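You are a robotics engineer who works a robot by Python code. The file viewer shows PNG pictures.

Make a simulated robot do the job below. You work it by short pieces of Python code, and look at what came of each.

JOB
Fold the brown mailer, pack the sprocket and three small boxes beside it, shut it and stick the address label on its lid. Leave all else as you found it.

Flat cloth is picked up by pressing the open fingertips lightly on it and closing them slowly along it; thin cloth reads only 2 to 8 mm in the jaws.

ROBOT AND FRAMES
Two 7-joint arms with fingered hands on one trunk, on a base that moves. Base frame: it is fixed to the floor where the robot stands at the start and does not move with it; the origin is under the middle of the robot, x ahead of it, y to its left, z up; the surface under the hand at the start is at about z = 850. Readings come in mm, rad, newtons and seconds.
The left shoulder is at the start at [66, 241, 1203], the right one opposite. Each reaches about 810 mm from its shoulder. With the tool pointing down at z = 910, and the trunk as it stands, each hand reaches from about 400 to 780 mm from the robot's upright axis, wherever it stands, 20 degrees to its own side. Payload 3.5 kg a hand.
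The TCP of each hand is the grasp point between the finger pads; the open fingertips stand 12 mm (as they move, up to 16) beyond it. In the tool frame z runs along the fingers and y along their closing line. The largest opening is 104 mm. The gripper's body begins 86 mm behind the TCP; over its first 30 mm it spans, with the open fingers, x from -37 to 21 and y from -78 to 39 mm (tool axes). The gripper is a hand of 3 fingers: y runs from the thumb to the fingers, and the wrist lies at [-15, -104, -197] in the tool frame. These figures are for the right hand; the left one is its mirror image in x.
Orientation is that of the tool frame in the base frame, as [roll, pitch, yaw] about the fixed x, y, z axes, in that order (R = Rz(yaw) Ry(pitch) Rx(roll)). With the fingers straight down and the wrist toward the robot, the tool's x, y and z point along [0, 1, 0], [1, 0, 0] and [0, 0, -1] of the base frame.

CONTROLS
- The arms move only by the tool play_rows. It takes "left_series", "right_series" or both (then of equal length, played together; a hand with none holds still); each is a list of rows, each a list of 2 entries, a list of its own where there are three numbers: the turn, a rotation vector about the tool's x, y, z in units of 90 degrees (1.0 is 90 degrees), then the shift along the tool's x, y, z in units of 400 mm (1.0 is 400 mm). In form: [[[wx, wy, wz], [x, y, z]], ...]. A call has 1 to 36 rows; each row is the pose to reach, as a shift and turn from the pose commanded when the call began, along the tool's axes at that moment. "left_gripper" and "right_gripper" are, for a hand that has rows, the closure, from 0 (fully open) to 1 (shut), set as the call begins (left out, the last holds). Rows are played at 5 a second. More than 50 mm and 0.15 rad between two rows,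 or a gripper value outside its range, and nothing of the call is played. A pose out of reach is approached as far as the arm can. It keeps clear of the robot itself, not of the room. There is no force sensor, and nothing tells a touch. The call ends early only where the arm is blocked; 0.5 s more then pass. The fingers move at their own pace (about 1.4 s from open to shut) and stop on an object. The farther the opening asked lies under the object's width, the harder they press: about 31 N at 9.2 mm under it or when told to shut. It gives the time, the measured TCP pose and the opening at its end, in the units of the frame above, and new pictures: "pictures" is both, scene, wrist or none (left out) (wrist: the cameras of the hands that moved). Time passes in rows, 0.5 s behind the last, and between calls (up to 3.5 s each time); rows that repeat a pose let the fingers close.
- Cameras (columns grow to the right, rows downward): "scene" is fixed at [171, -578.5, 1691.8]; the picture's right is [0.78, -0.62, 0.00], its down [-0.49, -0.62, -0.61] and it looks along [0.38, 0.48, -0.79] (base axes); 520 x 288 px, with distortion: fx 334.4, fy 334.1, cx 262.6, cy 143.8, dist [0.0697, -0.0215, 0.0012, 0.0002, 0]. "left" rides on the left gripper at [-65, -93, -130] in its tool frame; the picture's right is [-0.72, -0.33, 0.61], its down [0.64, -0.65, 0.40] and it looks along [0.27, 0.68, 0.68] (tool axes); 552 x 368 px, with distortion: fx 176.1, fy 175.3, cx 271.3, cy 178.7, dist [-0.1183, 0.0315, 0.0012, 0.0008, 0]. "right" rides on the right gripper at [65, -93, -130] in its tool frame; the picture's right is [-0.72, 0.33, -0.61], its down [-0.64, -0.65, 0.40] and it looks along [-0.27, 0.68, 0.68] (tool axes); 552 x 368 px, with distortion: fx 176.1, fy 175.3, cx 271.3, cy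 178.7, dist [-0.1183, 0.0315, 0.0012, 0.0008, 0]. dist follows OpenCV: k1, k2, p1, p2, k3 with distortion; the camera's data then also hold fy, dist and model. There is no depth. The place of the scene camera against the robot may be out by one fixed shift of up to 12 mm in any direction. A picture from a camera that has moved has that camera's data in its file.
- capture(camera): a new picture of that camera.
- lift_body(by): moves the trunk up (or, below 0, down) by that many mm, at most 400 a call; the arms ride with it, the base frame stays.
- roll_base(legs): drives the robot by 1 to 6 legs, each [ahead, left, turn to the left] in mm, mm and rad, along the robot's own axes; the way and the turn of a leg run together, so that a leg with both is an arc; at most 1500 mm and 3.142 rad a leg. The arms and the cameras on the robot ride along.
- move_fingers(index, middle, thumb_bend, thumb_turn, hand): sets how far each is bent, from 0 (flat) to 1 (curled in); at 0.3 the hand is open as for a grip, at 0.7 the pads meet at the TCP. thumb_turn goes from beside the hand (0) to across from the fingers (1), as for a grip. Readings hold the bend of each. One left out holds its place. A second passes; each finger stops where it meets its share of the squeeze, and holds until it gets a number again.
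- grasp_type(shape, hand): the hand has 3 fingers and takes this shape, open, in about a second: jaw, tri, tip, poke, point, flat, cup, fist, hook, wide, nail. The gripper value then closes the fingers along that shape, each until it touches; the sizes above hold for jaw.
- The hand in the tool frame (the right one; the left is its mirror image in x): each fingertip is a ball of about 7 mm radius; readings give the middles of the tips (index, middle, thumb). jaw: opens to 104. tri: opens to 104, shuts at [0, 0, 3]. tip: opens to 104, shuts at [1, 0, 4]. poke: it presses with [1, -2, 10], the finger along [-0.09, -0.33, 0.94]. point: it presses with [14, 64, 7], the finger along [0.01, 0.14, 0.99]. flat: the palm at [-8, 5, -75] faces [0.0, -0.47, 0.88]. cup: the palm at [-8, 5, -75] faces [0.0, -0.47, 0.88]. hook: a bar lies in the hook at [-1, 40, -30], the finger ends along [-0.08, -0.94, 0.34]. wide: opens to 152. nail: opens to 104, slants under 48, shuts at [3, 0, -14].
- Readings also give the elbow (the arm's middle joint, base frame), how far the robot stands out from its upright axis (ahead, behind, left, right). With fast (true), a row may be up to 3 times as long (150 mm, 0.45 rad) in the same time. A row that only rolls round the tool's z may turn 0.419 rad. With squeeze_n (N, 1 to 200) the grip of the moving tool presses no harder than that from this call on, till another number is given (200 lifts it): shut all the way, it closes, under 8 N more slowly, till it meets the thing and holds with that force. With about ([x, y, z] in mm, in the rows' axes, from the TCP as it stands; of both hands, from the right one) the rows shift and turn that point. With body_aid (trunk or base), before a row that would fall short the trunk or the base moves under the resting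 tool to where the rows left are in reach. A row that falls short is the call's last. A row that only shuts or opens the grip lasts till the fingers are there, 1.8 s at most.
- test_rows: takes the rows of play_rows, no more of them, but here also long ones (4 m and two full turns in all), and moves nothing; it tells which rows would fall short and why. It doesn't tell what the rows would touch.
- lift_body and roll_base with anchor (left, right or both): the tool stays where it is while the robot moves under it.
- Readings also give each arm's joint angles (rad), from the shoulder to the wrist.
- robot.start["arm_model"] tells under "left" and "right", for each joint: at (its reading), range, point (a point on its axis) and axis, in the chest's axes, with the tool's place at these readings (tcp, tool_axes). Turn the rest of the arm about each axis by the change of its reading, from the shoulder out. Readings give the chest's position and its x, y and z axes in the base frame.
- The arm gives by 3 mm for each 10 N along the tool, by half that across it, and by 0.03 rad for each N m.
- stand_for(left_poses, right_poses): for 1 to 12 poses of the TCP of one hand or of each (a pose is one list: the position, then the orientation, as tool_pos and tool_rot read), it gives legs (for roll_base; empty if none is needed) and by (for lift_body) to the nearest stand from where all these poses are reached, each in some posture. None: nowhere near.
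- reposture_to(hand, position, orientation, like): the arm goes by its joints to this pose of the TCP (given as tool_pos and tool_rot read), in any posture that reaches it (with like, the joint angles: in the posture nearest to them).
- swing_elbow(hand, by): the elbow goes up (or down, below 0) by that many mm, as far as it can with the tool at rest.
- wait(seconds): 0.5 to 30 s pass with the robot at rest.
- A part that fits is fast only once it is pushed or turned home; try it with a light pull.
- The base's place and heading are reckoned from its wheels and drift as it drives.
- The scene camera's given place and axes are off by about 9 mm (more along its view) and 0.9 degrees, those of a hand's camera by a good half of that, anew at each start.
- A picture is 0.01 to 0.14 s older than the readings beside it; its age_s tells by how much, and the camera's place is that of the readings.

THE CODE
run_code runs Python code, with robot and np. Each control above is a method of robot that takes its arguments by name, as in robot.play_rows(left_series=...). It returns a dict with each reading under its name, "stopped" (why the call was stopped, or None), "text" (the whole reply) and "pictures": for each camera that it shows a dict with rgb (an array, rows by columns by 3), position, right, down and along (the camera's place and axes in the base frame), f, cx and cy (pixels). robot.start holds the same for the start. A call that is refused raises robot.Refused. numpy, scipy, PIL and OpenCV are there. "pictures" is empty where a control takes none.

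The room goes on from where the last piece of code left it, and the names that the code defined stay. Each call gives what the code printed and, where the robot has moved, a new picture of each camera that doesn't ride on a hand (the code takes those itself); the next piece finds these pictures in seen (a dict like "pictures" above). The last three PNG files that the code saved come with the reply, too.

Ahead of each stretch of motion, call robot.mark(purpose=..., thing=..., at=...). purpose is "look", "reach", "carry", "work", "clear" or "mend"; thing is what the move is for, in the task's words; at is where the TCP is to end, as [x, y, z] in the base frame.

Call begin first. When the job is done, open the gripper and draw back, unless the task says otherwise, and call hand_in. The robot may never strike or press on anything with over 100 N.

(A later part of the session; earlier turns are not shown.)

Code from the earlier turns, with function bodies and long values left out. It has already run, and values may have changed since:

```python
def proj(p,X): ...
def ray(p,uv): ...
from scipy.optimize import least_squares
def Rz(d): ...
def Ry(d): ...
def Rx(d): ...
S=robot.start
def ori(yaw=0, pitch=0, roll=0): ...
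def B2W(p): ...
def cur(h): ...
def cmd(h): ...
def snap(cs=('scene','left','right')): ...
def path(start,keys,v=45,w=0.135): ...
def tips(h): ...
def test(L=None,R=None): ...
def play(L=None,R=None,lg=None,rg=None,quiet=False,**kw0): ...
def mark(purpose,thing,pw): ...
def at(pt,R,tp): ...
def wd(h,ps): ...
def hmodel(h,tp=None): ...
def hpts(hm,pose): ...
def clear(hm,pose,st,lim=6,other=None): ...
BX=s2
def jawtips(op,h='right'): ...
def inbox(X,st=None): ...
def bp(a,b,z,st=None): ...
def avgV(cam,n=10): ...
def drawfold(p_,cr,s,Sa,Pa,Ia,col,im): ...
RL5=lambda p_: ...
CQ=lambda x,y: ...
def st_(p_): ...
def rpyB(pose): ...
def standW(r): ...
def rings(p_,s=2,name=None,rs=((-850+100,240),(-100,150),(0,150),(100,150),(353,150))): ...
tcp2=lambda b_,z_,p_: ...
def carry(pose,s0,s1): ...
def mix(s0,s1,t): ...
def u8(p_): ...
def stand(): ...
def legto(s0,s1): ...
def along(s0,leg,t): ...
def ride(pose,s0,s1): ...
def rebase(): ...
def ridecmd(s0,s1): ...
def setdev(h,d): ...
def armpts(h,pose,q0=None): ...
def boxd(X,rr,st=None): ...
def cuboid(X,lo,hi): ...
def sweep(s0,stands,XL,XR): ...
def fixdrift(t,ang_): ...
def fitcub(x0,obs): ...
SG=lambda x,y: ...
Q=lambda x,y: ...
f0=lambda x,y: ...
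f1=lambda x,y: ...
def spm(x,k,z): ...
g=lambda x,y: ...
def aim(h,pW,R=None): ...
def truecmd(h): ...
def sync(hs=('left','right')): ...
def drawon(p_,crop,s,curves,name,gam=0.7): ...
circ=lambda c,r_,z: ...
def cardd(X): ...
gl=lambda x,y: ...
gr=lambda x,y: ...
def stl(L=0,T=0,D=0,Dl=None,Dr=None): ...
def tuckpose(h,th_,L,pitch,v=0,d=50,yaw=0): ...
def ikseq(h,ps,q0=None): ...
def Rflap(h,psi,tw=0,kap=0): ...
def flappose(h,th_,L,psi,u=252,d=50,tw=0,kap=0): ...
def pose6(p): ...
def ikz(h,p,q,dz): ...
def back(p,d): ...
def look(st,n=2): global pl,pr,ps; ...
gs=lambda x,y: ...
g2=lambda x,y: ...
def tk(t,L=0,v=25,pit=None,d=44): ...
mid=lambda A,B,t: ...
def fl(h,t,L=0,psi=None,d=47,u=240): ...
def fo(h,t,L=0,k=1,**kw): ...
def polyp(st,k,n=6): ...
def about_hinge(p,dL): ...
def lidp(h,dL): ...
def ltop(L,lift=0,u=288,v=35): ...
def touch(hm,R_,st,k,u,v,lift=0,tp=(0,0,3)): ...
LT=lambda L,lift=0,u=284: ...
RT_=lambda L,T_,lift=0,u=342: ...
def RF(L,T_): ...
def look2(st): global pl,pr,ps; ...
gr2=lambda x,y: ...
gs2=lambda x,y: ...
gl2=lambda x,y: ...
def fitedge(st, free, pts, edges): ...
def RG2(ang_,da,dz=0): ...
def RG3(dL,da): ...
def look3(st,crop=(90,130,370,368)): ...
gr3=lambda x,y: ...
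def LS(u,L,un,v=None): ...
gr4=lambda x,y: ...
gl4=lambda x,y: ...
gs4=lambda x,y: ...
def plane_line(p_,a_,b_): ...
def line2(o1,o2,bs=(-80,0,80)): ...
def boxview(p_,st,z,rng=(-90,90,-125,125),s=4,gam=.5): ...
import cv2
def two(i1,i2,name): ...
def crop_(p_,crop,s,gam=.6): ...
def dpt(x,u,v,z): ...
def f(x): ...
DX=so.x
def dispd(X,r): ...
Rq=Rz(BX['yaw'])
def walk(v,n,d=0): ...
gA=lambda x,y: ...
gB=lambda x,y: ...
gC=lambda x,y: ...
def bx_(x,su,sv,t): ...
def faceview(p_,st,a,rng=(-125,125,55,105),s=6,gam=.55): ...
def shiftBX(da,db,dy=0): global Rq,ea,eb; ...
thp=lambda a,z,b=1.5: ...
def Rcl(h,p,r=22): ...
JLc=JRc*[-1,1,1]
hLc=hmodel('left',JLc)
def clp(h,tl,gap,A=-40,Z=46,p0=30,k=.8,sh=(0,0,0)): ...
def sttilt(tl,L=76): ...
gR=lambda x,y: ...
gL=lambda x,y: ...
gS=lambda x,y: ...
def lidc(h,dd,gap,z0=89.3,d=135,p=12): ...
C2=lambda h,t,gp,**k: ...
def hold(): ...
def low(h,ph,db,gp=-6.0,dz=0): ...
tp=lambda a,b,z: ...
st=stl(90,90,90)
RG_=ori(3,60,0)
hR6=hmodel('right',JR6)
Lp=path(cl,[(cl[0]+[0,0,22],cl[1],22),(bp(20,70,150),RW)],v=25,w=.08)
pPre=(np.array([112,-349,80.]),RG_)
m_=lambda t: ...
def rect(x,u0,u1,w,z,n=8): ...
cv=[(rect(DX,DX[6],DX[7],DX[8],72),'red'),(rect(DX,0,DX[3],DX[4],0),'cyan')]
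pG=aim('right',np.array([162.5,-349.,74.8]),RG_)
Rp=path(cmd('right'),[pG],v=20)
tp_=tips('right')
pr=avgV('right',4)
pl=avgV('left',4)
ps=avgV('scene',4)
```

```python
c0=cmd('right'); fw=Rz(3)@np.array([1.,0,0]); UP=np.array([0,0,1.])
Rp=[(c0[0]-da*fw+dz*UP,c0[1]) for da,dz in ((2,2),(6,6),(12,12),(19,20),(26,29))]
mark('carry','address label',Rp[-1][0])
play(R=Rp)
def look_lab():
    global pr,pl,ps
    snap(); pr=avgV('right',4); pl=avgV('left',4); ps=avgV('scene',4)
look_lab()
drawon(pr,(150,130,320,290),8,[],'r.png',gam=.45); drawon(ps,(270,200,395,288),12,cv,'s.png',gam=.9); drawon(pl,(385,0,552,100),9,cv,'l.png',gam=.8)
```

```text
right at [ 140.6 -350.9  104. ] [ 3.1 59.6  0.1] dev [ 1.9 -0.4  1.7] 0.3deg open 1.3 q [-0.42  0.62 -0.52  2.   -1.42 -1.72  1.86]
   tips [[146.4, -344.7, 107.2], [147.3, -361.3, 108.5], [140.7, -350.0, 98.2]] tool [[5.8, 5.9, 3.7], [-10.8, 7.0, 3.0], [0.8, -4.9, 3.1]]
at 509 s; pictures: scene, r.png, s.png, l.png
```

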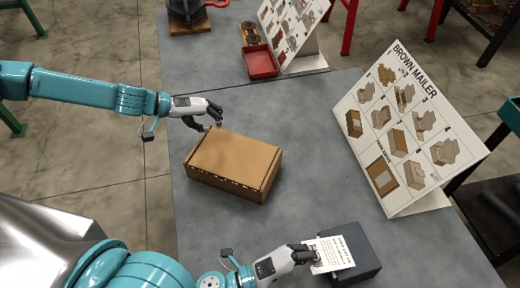

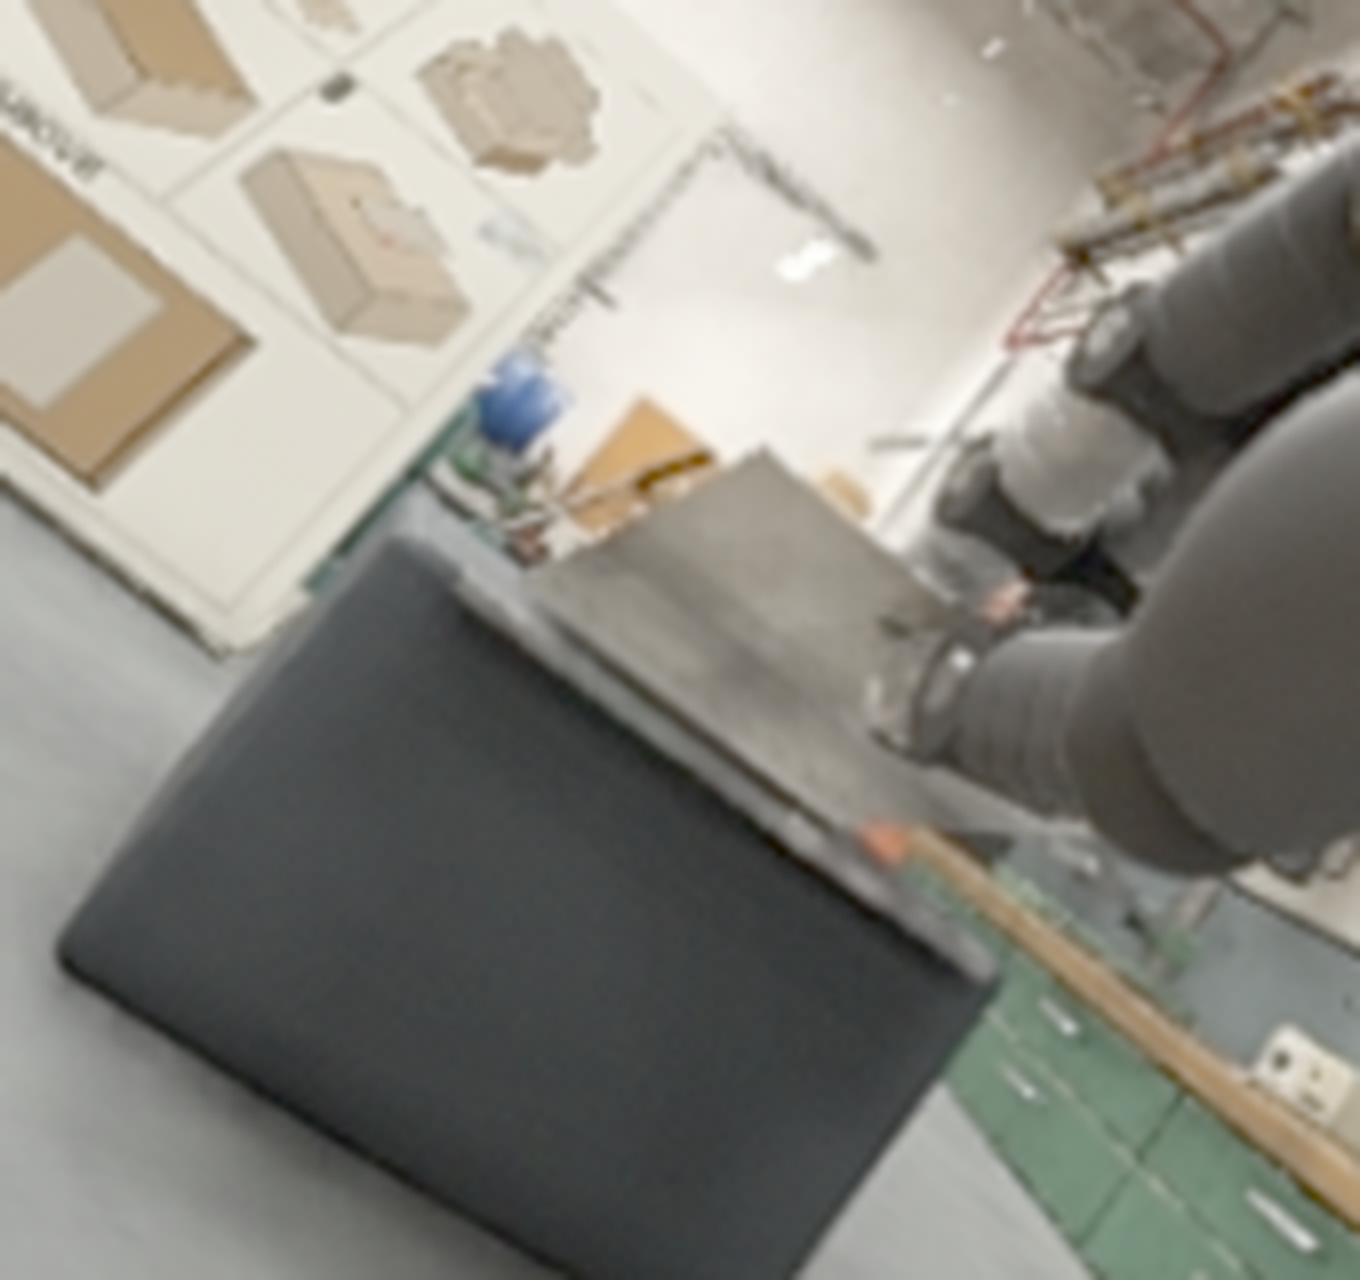

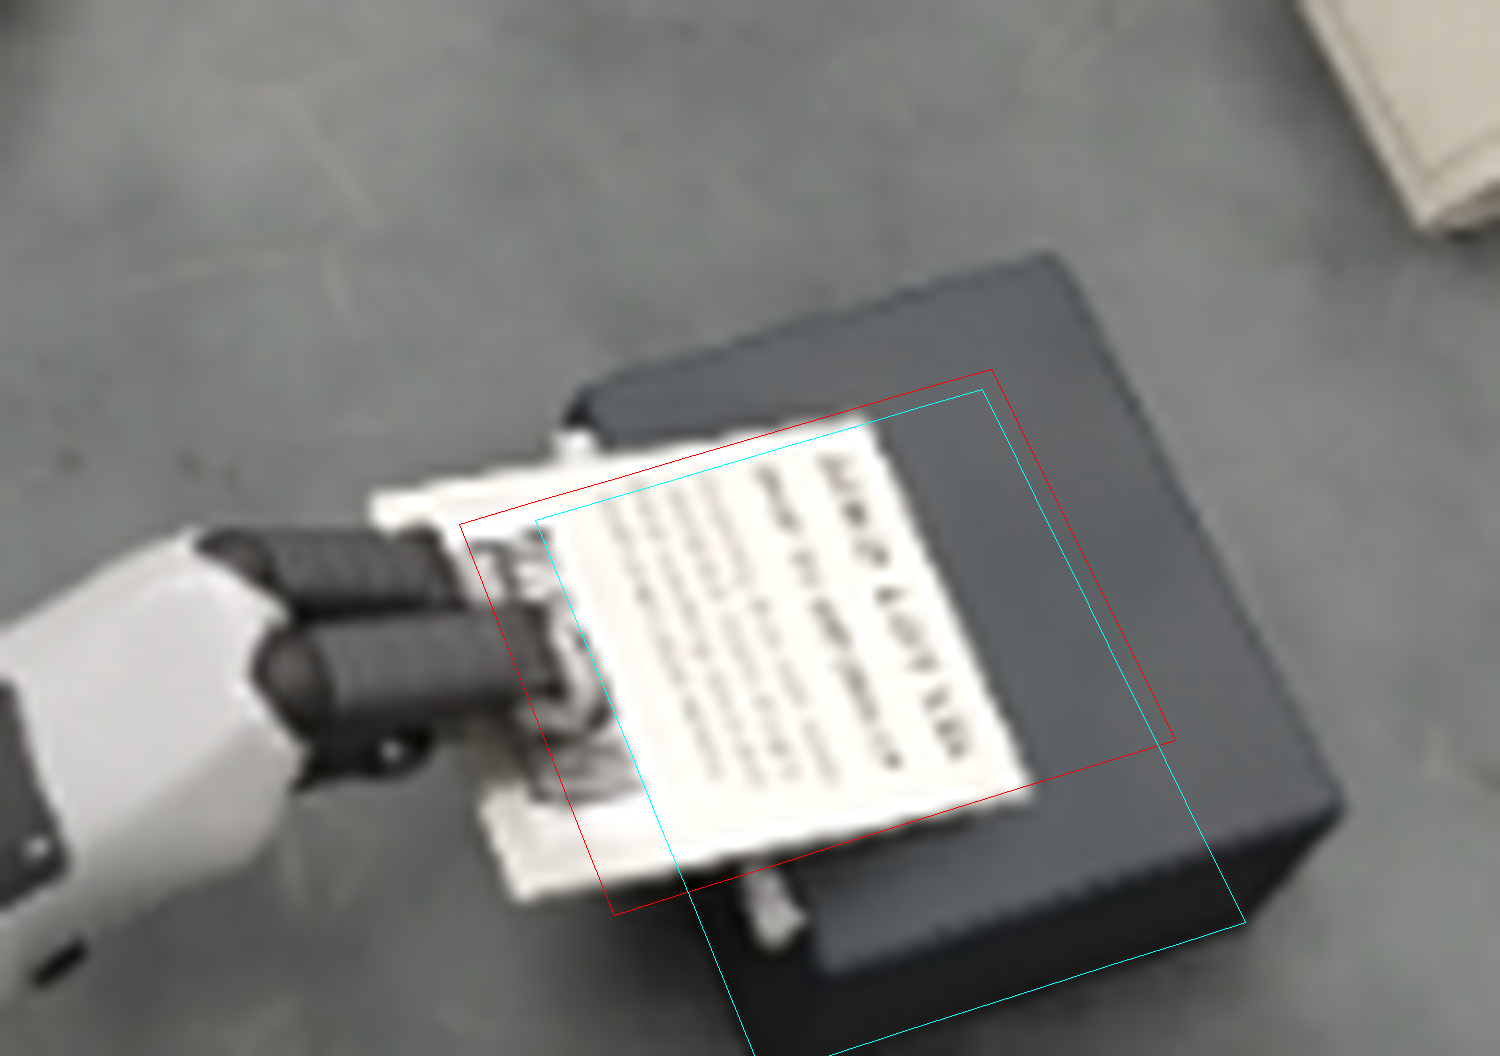

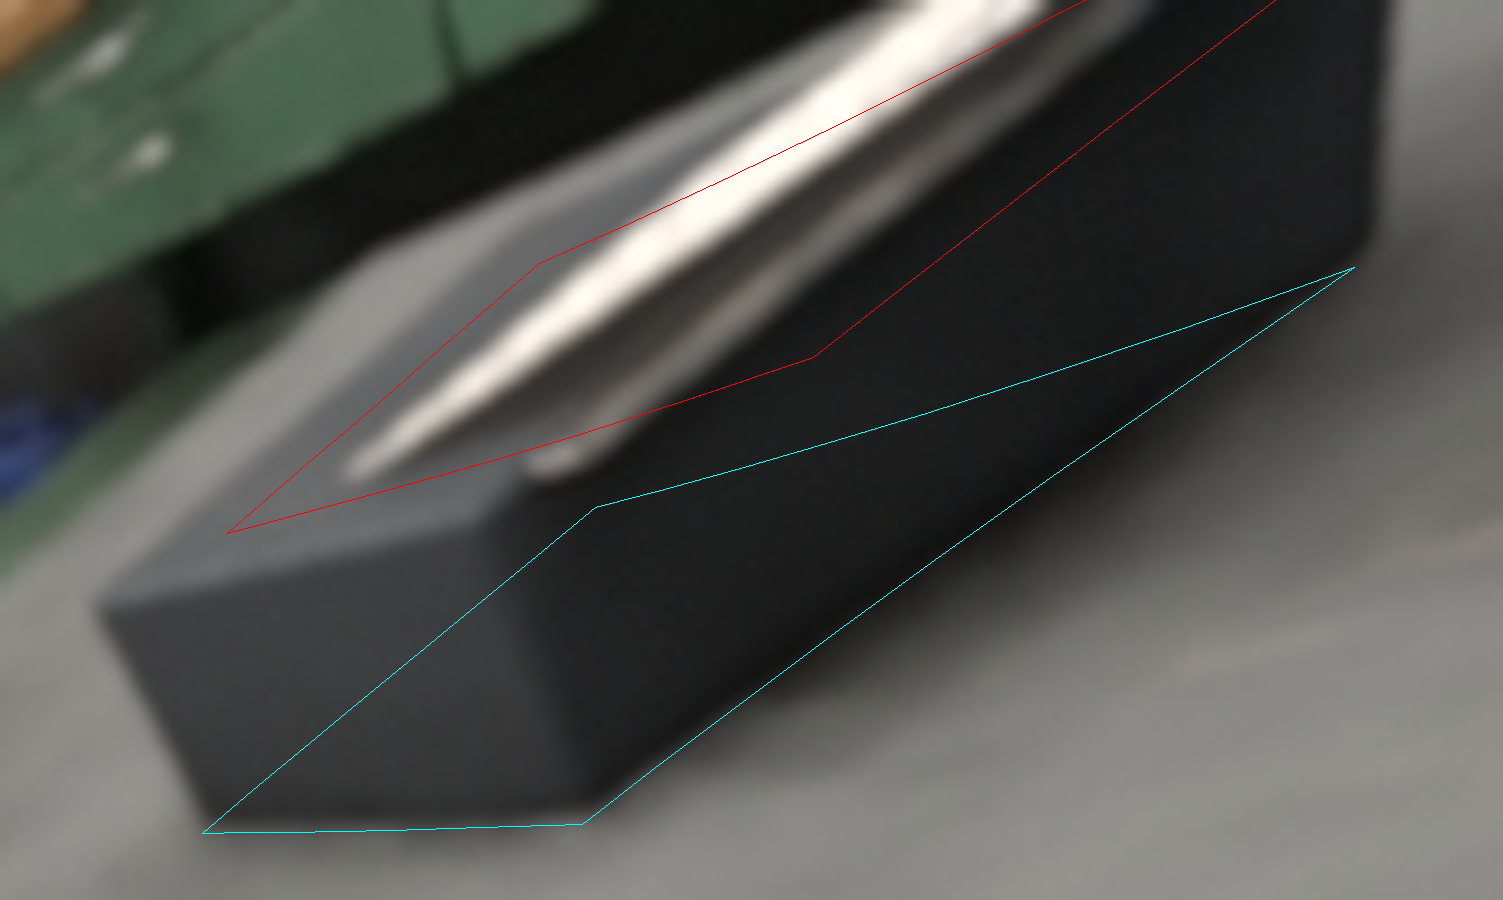

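```python
c0=cmd('right')
Rp=path(c0,[(np.array([128,-349,140.]),RG_,18),(np.array([105,-315,172.]),ori(12,60,0),26),(np.array([70,-235,180.]),ori(28,60,0),32)])
test(R=Rp)
mark('carry','address label',Rp[-1][0])
play(R=Rp)
look_lab()
drawon(pr,(130,130,330,300),7,[],'r.png',gam=.45); drawon(ps,(220,150,380,288),9,[],'s.png',gam=.9); drawon(pl,(300,0,552,200),6,[],'l.png',gam=.8)
```

```text
9 rows: every row is in reach
right fingertips at the last pose, as now bent (base frame): [[418.0, -304.0, 1034.0], [419.0, -320.0, 1035.0], [412.0, -310.0, 1025.0]]
right at [  69.8 -233.7  179.7] [27.9 60.1 -0.1] dev [-0.2  1.3 -0.3] 0.2deg open 1.3 q [-0.34  0.62 -0.65  2.27 -1.5  -1.42  1.59]
   tips [[72.5, -225.7, 183.0], [79.9, -240.4, 184.0], [70.1, -234.2, 175.5]] tool [[5.8, 5.9, 3.7], [-10.7, 6.6, 2.9], [-0.6, -3.6, 2.1]]
at 511 s; pictures: scene, r.png, s.png, l.png
```

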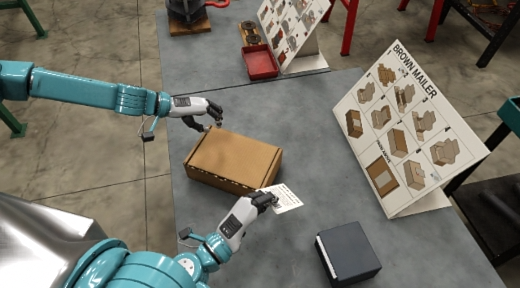

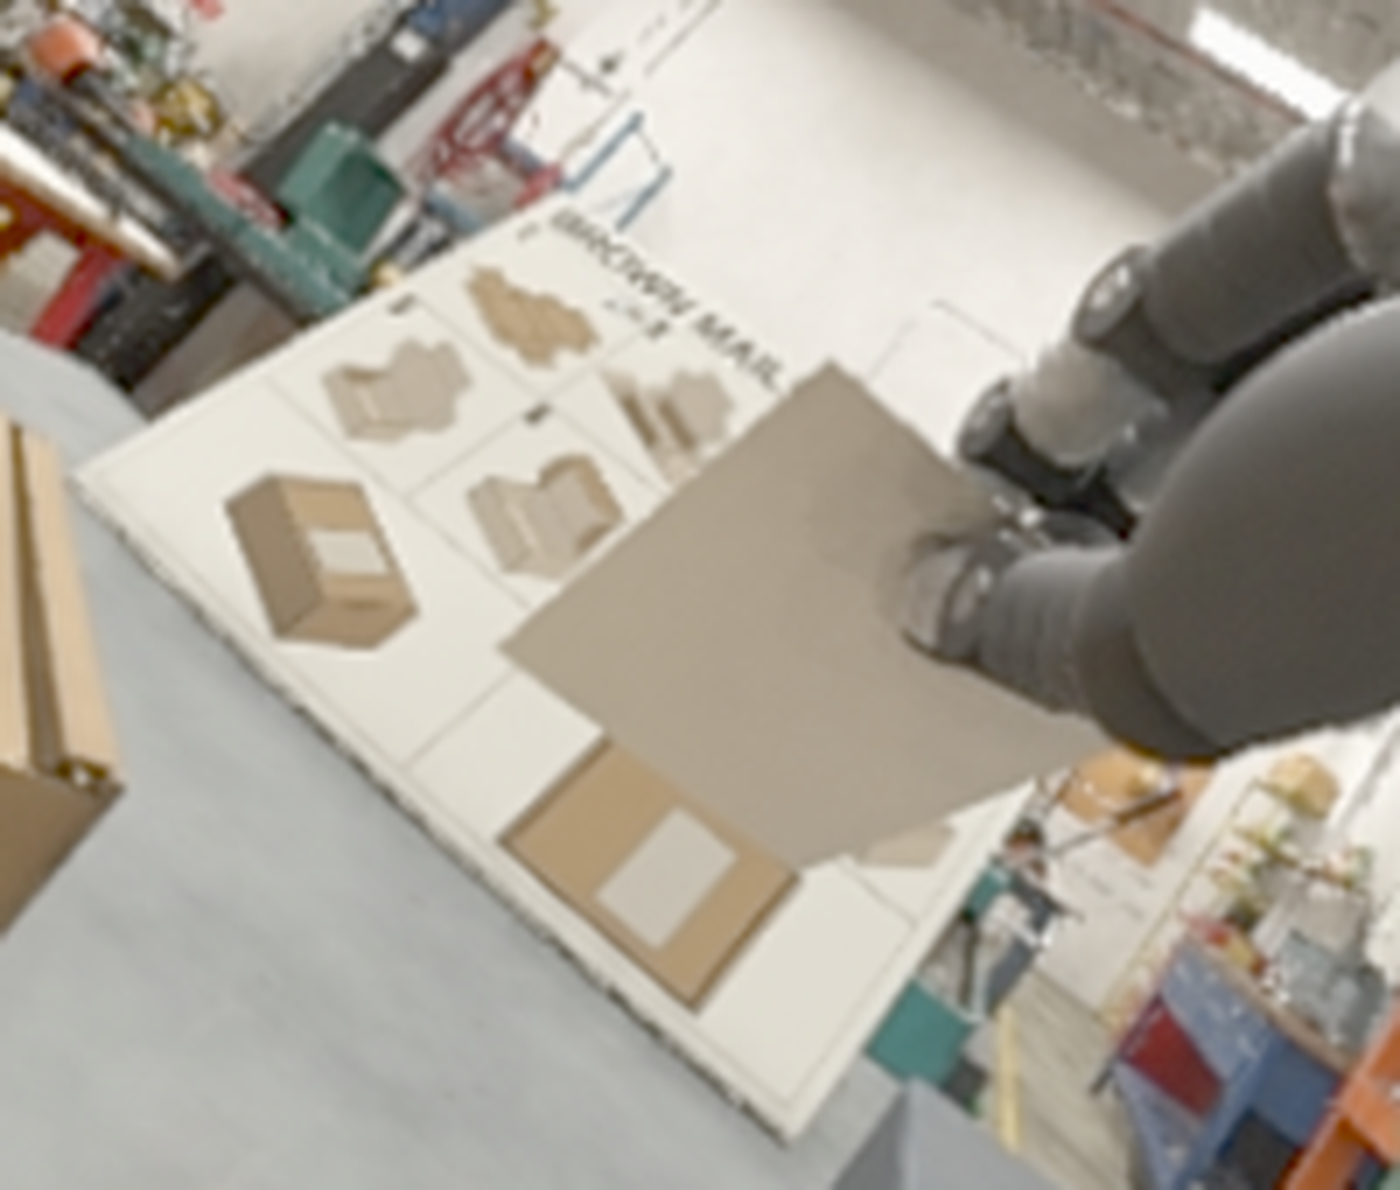

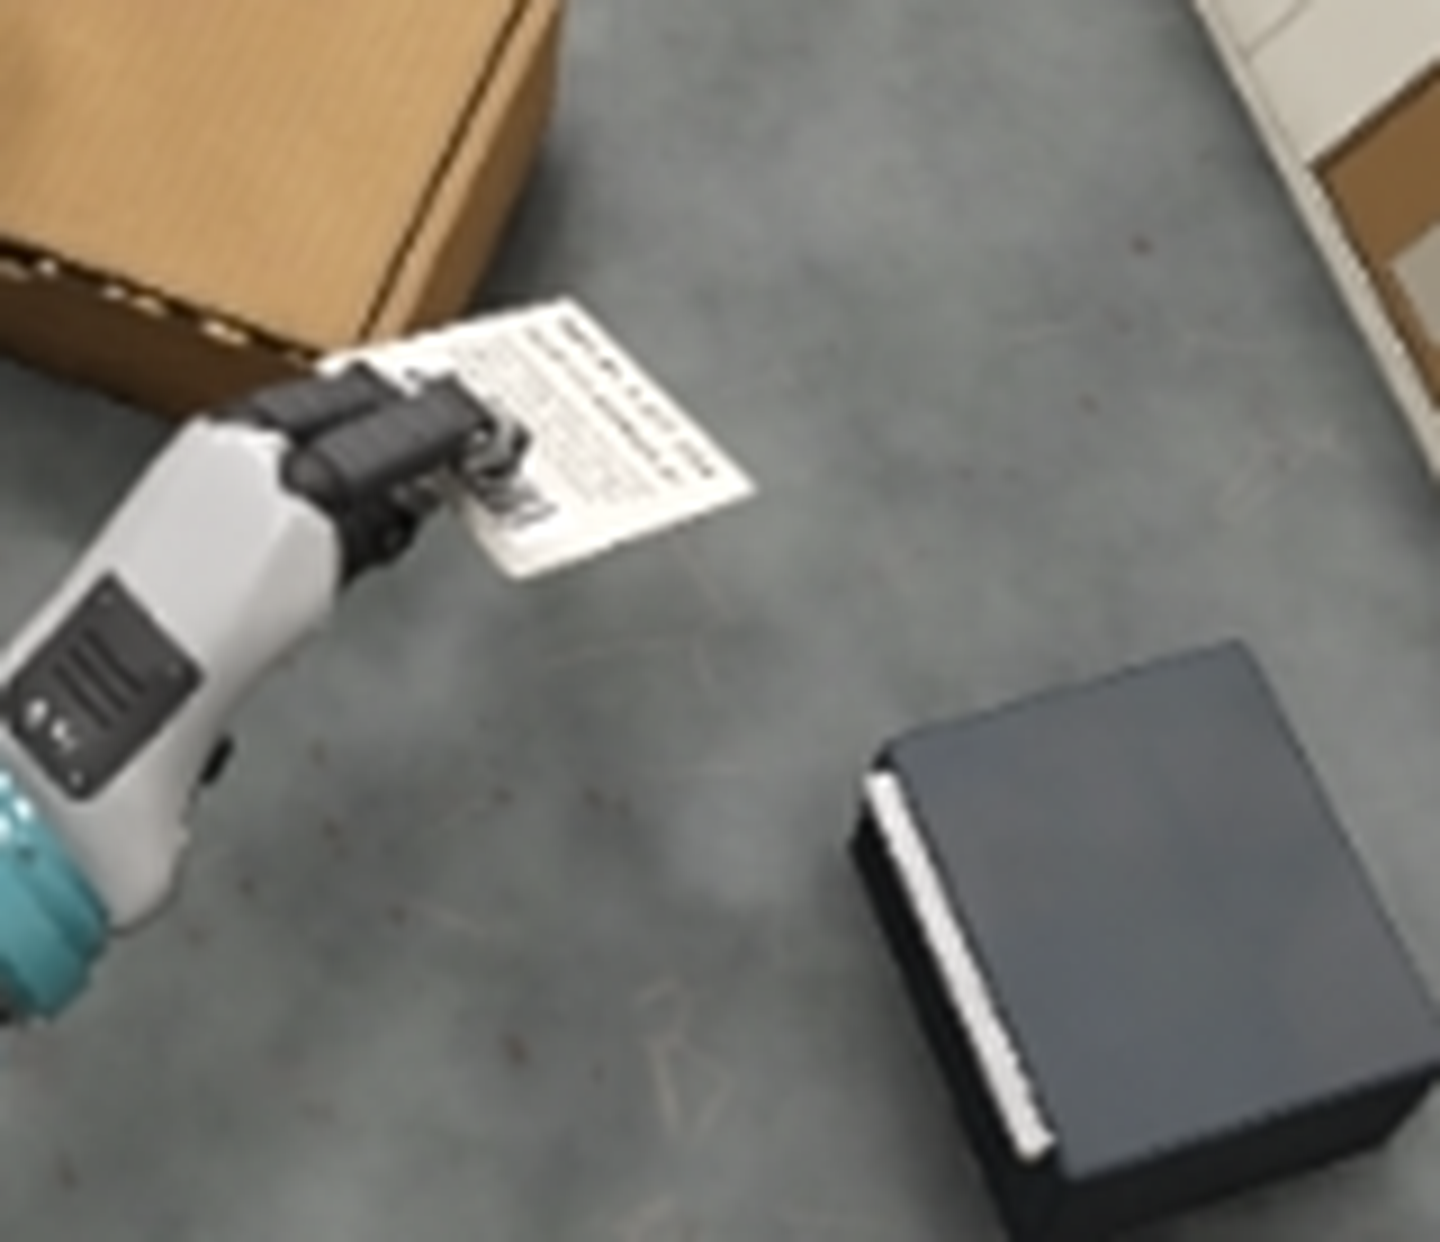

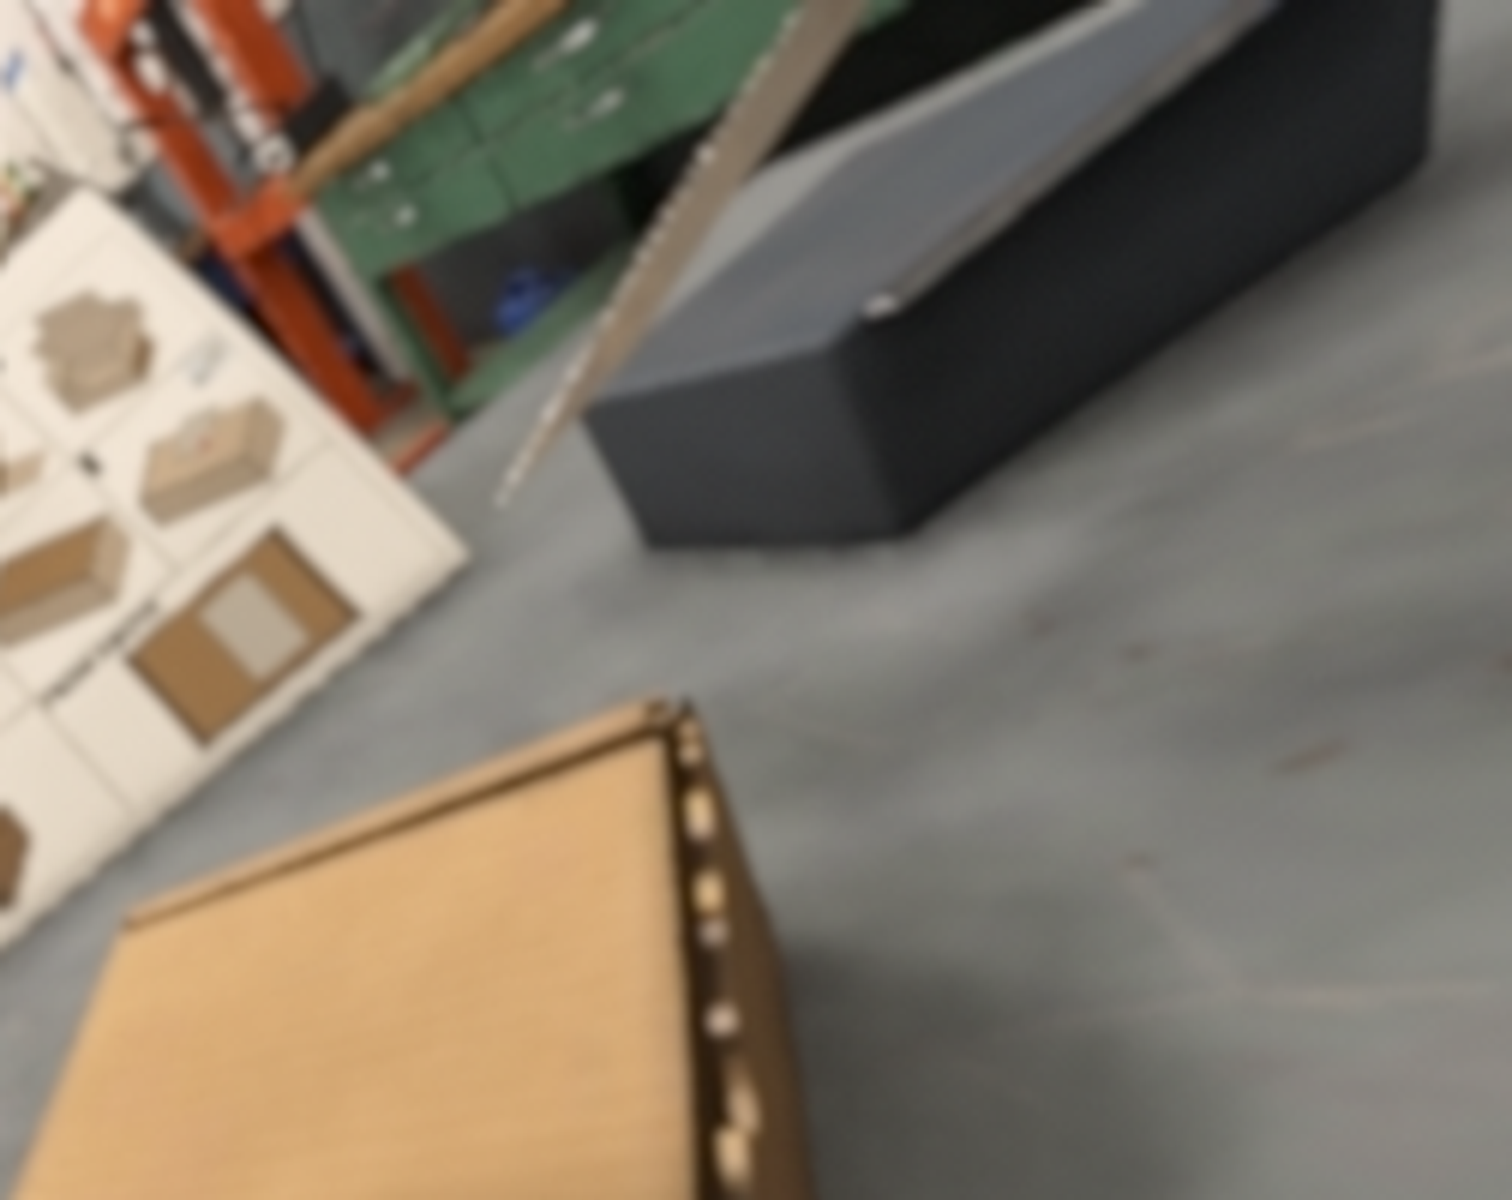

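```python
gR=lambda x,y:(130+x/7-.5,130+y/7-.5); gS=lambda x,y:(220+x/9-.5,150+y/9-.5); gL=lambda x,y:(300+x/6-.5,y/6-.5)
LW,LN=76.2,114.5
def labpt(x,u,v): return Rz(x[3])@Ry(x[4])@Rx(x[5])@np.array([u,v,0.])+x[:3]   # u from near edge
def fitlab(ob,x0,size=False):
    def f(x):
        ln,lw=(x[6],x[7]) if size else (LN,LW)
        return np.concatenate([proj(c,labpt(x,su*ln,sv*lw/2))[0]-np.array(px) for c,su,sv,px in ob])
    so=least_squares(f,list(x0)+([LN,LW] if size else [])); print(so.x.round(1),so.fun.round(1)); return so.x
ob=[(ps,0,1,gS(318,362)),(ps,1,1,gS(567,295)),(ps,1,-1,gS(760,488)),(ps,0,-1,gS(518,580)),(pr,0,1,gR(831,358)),(pr,1,1,gR(497,648)),(pr,1,-1,gR(800,873)),(pl,1,1,gL(497,507))]
fitlab(ob,[60,-240,188,28,35,0],True); LB=fitlab(ob,[60,-240,188,28,35,0])
p_,R_=cur('right'); print('near',((labpt(LB,0,0)-p_)@R_).round(1),'far',((labpt(LB,LN,0)-p_)@R_).round(1)); print('tips in label',((tips('right')-LB[:3])@(Rz(LB[3])@Ry(LB[4])@Rx(LB[5]))).round(1))
def und(c,px): d=ray(c,[px])[0]; return [d@c['right']/(d@c['along']),d@c['down']/(d@c['along'])]
Hh=cv2.getPerspectiveTransform(np.float32([und(pl,gL(*q_)) for q_ in ((127,658),(278,524),(360,615),(205,748))]),np.float32([(77.6,119),(77.6,-119),(-77.6,-119),(-77.6,119)]))
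print(cv2.perspectiveTransform(np.float32([[und(pl,gL(*q_)) for q_ in ((200,613),(248,571),(308,637),(260,680))]]),Hh).round(0))
Hh=cv2.getPerspectiveTransform(np.float32([und(pr,gR(*q_)) for q_ in ((620,728),(802,875),(695,1010),(500,838))]),np.float32([(77.6,119),(77.6,-119),(-77.6,-119),(-77.6,119)]))
print(cv2.perspectiveTransform(np.float32([[und(pr,gR(*q_)) for q_ in ((678,805),(737,858),(660,948),(598,897))]]),Hh).round(0))
st=stl(90.8,90,90); look(st,4)
```

```text
[  60.7 -239.7  187.1   26.6   36.2    1.4  114.1   75.1] [ 0.7  0.8  1.2  1.1  0.3  0.7  0.2  0.5 -0.3 -0.6 -0.5 -0.6 -0.5 -0.7  0.5 -0.2]
[  60.6 -240.1  187.2   26.7   36.1    1.2] [ 0.5  0.9  1.   1.   0.6  0.8  0.4  0.9 -0.3 -0.8 -0.7 -0.7 -0.1 -0.5  0.4 -0. ]
near [ -1.4   1.  -13.4] far [ -3.2 -11.5 100.4]
tips in label [[16.4  7.7  6.5]
 [15.7 -8.8  7.7]
 [15.9  1.  -2.9]]
[[[ 58.  18.]
  [ 58. -56.]
  [-56. -57.]
  [-58.  18.]]]
[[[ 54.  19.]
  [ 50. -60.]
  [-58. -61.]
  [-59.  13.]]]
at 511 s; pictures: l.png, r.png, s.png
```

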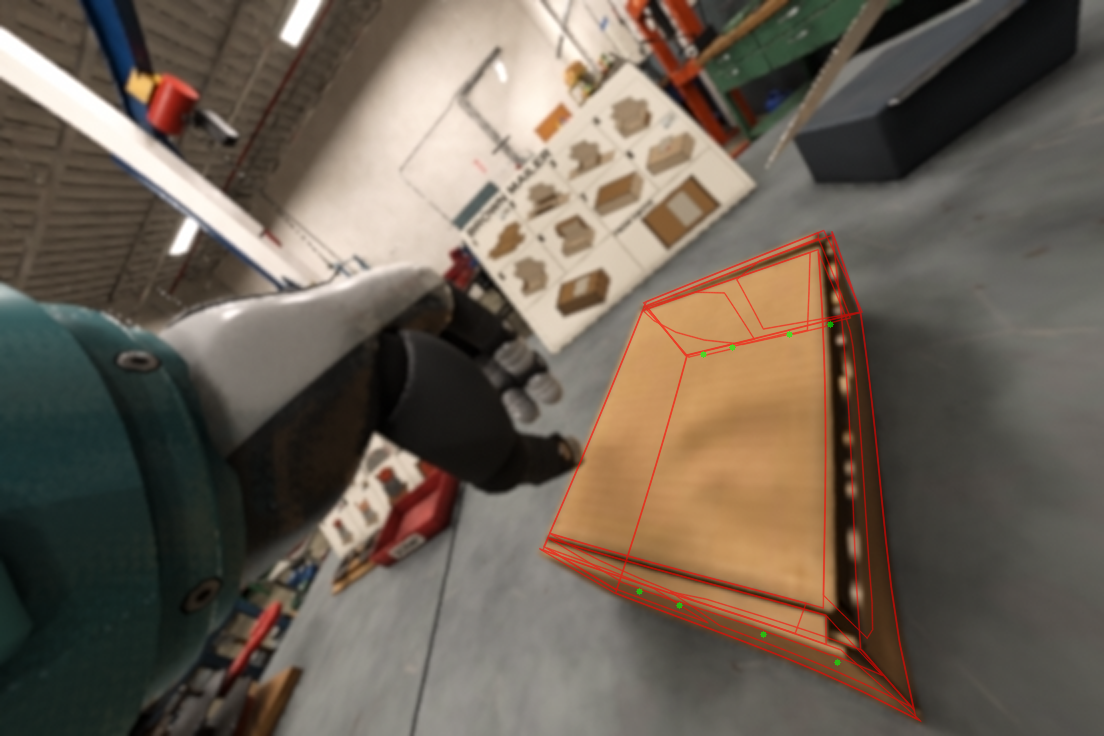

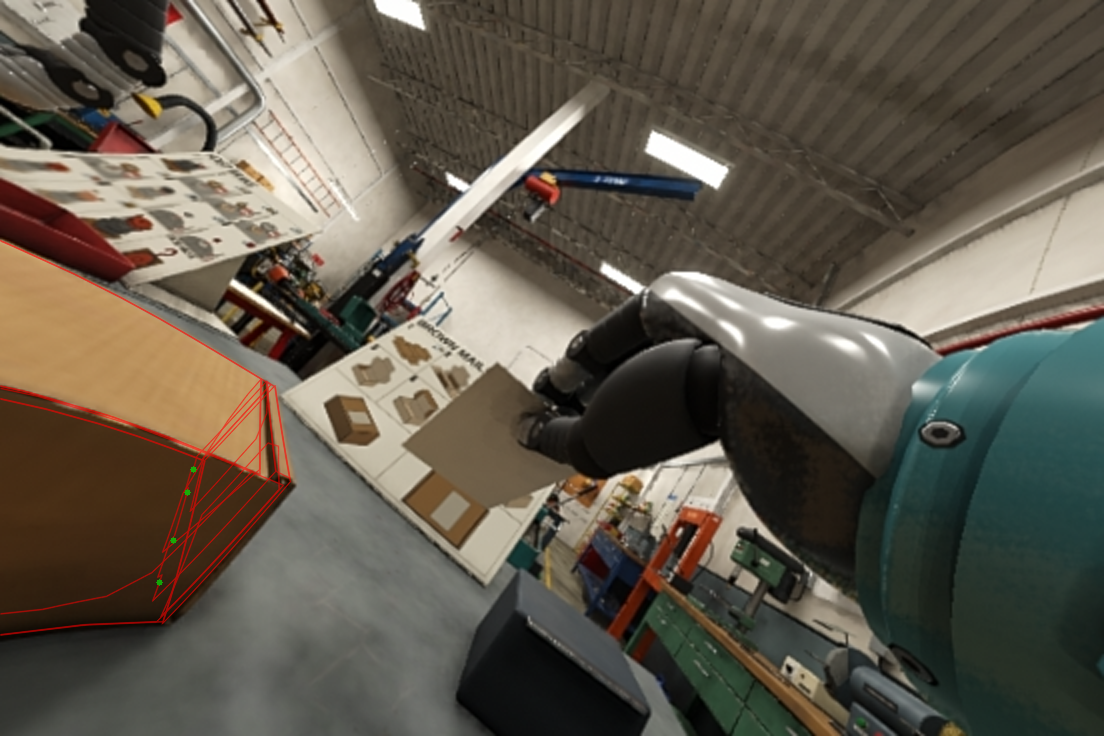

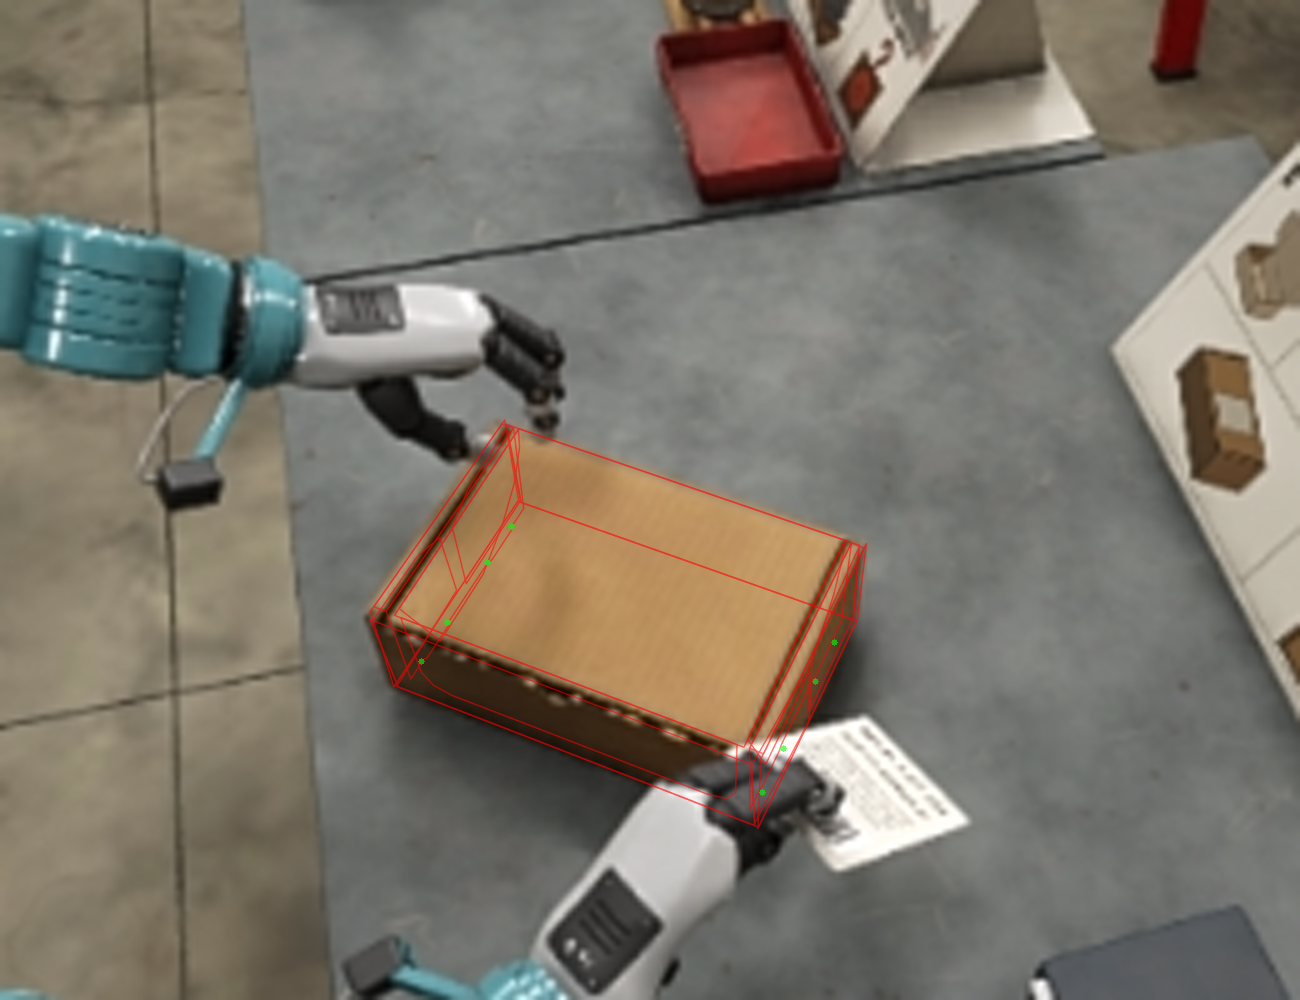

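```python
shiftBX(-0.8,1.0)
hRs_=hmodel('right'); hR9=hmodel('right',jawtips(11,'right'))
st=stl(90.8,90,90); FARa,LBb=57.5,-19.5
PINCH=np.array([-1.6,-0.7,2.5])
def lay(s,pt=60,dz=0,da=0,db=0):
    return at(bp(FARa-98.5*np.cos(np.radians(s))+da,LBb+db,80.6+98.5*np.sin(np.radians(s))+dz),Rq@ori(1.2,pt,0),PINCH)
for pt in (52,56,60):
    for s in (20,17,15,13): print(pt,s,inbox(lay(s,pt)[0]).round(),clear(hRs_,lay(s,pt),st,8),clear(hR9,lay(s,pt),st,8))
RW2=Rq@ori(-62,30,0)
def labd(X,r,s):
    Y=(X-bp(FARa,LBb,80.6))@(Rq@Ry(s)); return (cuboid(Y,(-LN,-LW/2,0),(0,LW/2,0))-r)
for nm,RW_ in (('a',Rq@ori(-50,24,0)),('b',Rq@ori(-62,10,0)),('c',Rq@ori(-75,0,0)),('d',Rq@ori(-62,10,12))):
    for k in (0,1,2):
        pz=at(bp(46,LBb+5,80.6+7.2+3.3),RW_,JLc[k]); d=labd(hpts(hLc,pz),hLc[2],16); tpz=np.array([inbox(pz[0]+RW_@j) for j in JLc])
        print(nm,k,tpz.round().tolist(),hLc[0][d.argmin()],d.min().round(1),clear(hLc,pz,st,2,other=(hRs_,lay(16))),wd('left',[pz]))
```

```text
52 20 [-37. -18. 116.] {} {}
52 17 [-38. -18. 111.] {} {}
52 15 [-39. -18. 108.] {} {}
52 13 [-40. -18. 105.] {} {'thb-L': 7, 'thbTip-L': 8}
56 20 [-37. -18. 116.] {} {}
56 17 [-38. -18. 111.] {} {}
56 15 [-39. -18. 108.] {} {}
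56 13 [-40. -18. 105.] {} {'thb-F': 7, 'thb-L': 5, 'thbTip-L': 7, 'thb-T': 6}
60 20 [-37. -18. 116.] {} {}
60 17 [-39. -18. 111.] {} {}
60 15 [-39. -18. 108.] {} {'thb-L': 7}
60 13 [-40. -18. 105.] {} {'thb-F': 5, 'thb-L': 3, 'thbTip-L': 7, 'thb-T': 5}
a 0 [[46.0, -15.0, 91.0], [59.0, -3.0, 90.0], [30.0, 13.0, 78.0]] thb -2.4 {'thb-L': -6, 'thbTip-L': -8} [544]
a 1 [[33.0, -26.0, 92.0], [46.0, -15.0, 91.0], [17.0, 2.0, 79.0]] thb -9.4 {'thb-L': -5, 'thbTip-L': -7} [537]
a 2 [[62.0, -42.0, 104.0], [75.0, -31.0, 103.0], [46.0, -15.0, 91.0]] thbTip -0.6 {} [562]
b 0 [[46.0, -15.0, 91.0], [61.0, -6.0, 91.0], [35.0, 17.0, 86.0]] thbTip -6.9 {'thbTip-L': -1} [579]
b 1 [[31.0, -23.0, 92.0], [46.0, -15.0, 91.0], [20.0, 9.0, 87.0]] thb -6.7 {'thbTip-L': 0} [569]
b 2 [[57.0, -46.0, 96.0], [72.0, -38.0, 95.0], [46.0, -15.0, 91.0]] thbTip -0.6 {} [598]
c 0 [[46.0, -15.0, 91.0], [62.0, -10.0, 91.0], [43.0, 19.0, 92.0]] thbTip -0.4 {} [618]
c 1 [[30.0, -19.0, 92.0], [46.0, -15.0, 91.0], [26.0, 14.0, 93.0]] thbTip -4.6 {} [605]
c 2 [[49.0, -48.0, 90.0], [66.0, -43.0, 90.0], [46.0, -15.0, 91.0]] thbTip -0.6 {} [634]
d 0 [[46.0, -15.0, 91.0], [61.0, -6.0, 94.0], [36.0, 18.0, 88.0]] thbTip -6.7 {'thbTip-L': 1} [557]
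d 1 [[31.0, -23.0, 88.0], [46.0, -15.0, 91.0], [21.0, 10.0, 85.0]] thb -7.2 {'idxTip-L': 2, 'thb-L': 1, 'thbTip-L': -2} [549]
d 2 [[56.0, -47.0, 95.0], [71.0, -39.0, 98.0], [46.0, -15.0, 91.0]] thbTip -0.6 {} [578]
at 511 s; pictures: none, as the robot has not moved
```

```python
sync(['right']); c0=cmd('right'); pH=lay(36,60,dz=8)
Rp=path(c0,[(pH[0]+np.array([14,-25,22.]),mid(c0[1],pH[1],.85),38),(pH[0]+[0,0,5],pH[1],16),pH],v=38,w=.1)
for p in Rp: print(inbox(p[0]).round(),clear(hRs_,p,st,15,other=(hLc,cmd('left'))))
test(R=Rp)
mark('carry','address label',pH[0])
play(R=Rp)
p_,R_=cur('right')
def labpred():
    p_,R_=cur('right'); n=p_+R_@np.array([-1.4,1,-13.4]); f_=p_+R_@np.array([-3.2,-11.5,100.4]); d=f_-n
    return np.r_[n,np.degrees(np.arctan2(d[1],d[0])),np.degrees(np.arctan2(-d[2],np.hypot(*d[:2]))),1.2]
def labpoly(x,n=8):
    Q=np.array([(0,1),(1,1),(1,-1),(0,-1),(0,1)])*[LN,LW/2]; return np.array([labpt(x,*(Q[i]+(Q[i+1]-Q[i])*t)) for i in range(4) for t in np.linspace(0,1,n)])
TG=np.r_[bp(-57,LBb,78.8),BX['yaw'],-1,0]
look_lab(); x=labpred(); cv=[(labpoly(x),'red'),(labpoly(TG),'lime'),(polyp(st,'L'),'cyan')]
drawon(pr,(130,110,330,300),7,cv,'r.png',gam=.5); drawon(ps,(175,115,295,215),12,cv,'s.png',gam=.9); drawon(pl,(290,80,500,330),6,cv,'l.png',gam=.8)
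```

```text
[-123. -143.  178.] {}
[-101. -118.  176.] {}
[-79. -94. 174.] {}
[-58. -69. 172.] {}
[-36. -44. 170.] {}
[-32. -35. 165.] {}
[-28. -27. 159.] {}
[-24. -18. 153.] {}
[-24. -18. 148.] {}
9 rows: every row is in reach
right fingertips at the last pose, as now bent (base frame): [[449.0, -112.0, 1002.0], [456.0, -127.0, 1002.0], [446.0, -121.0, 994.0]]
right at [ 21.4 -48.2 149.6] [54.2 60.2  0.1] dev [-1.1 -0.   1.2] 0.3deg open 0.6 q [ 0.09  0.48 -0.79  1.91 -1.37 -0.96  1.66]
   tips [[20.3, -39.8, 152.9], [33.5, -49.8, 153.9], [21.9, -48.5, 145.4]] tool [[5.8, 5.9, 3.7], [-10.7, 6.6, 2.9], [-0.6, -3.6, 2.1]]
at 513 s; pictures: scene, r.png, s.png, l.png
```

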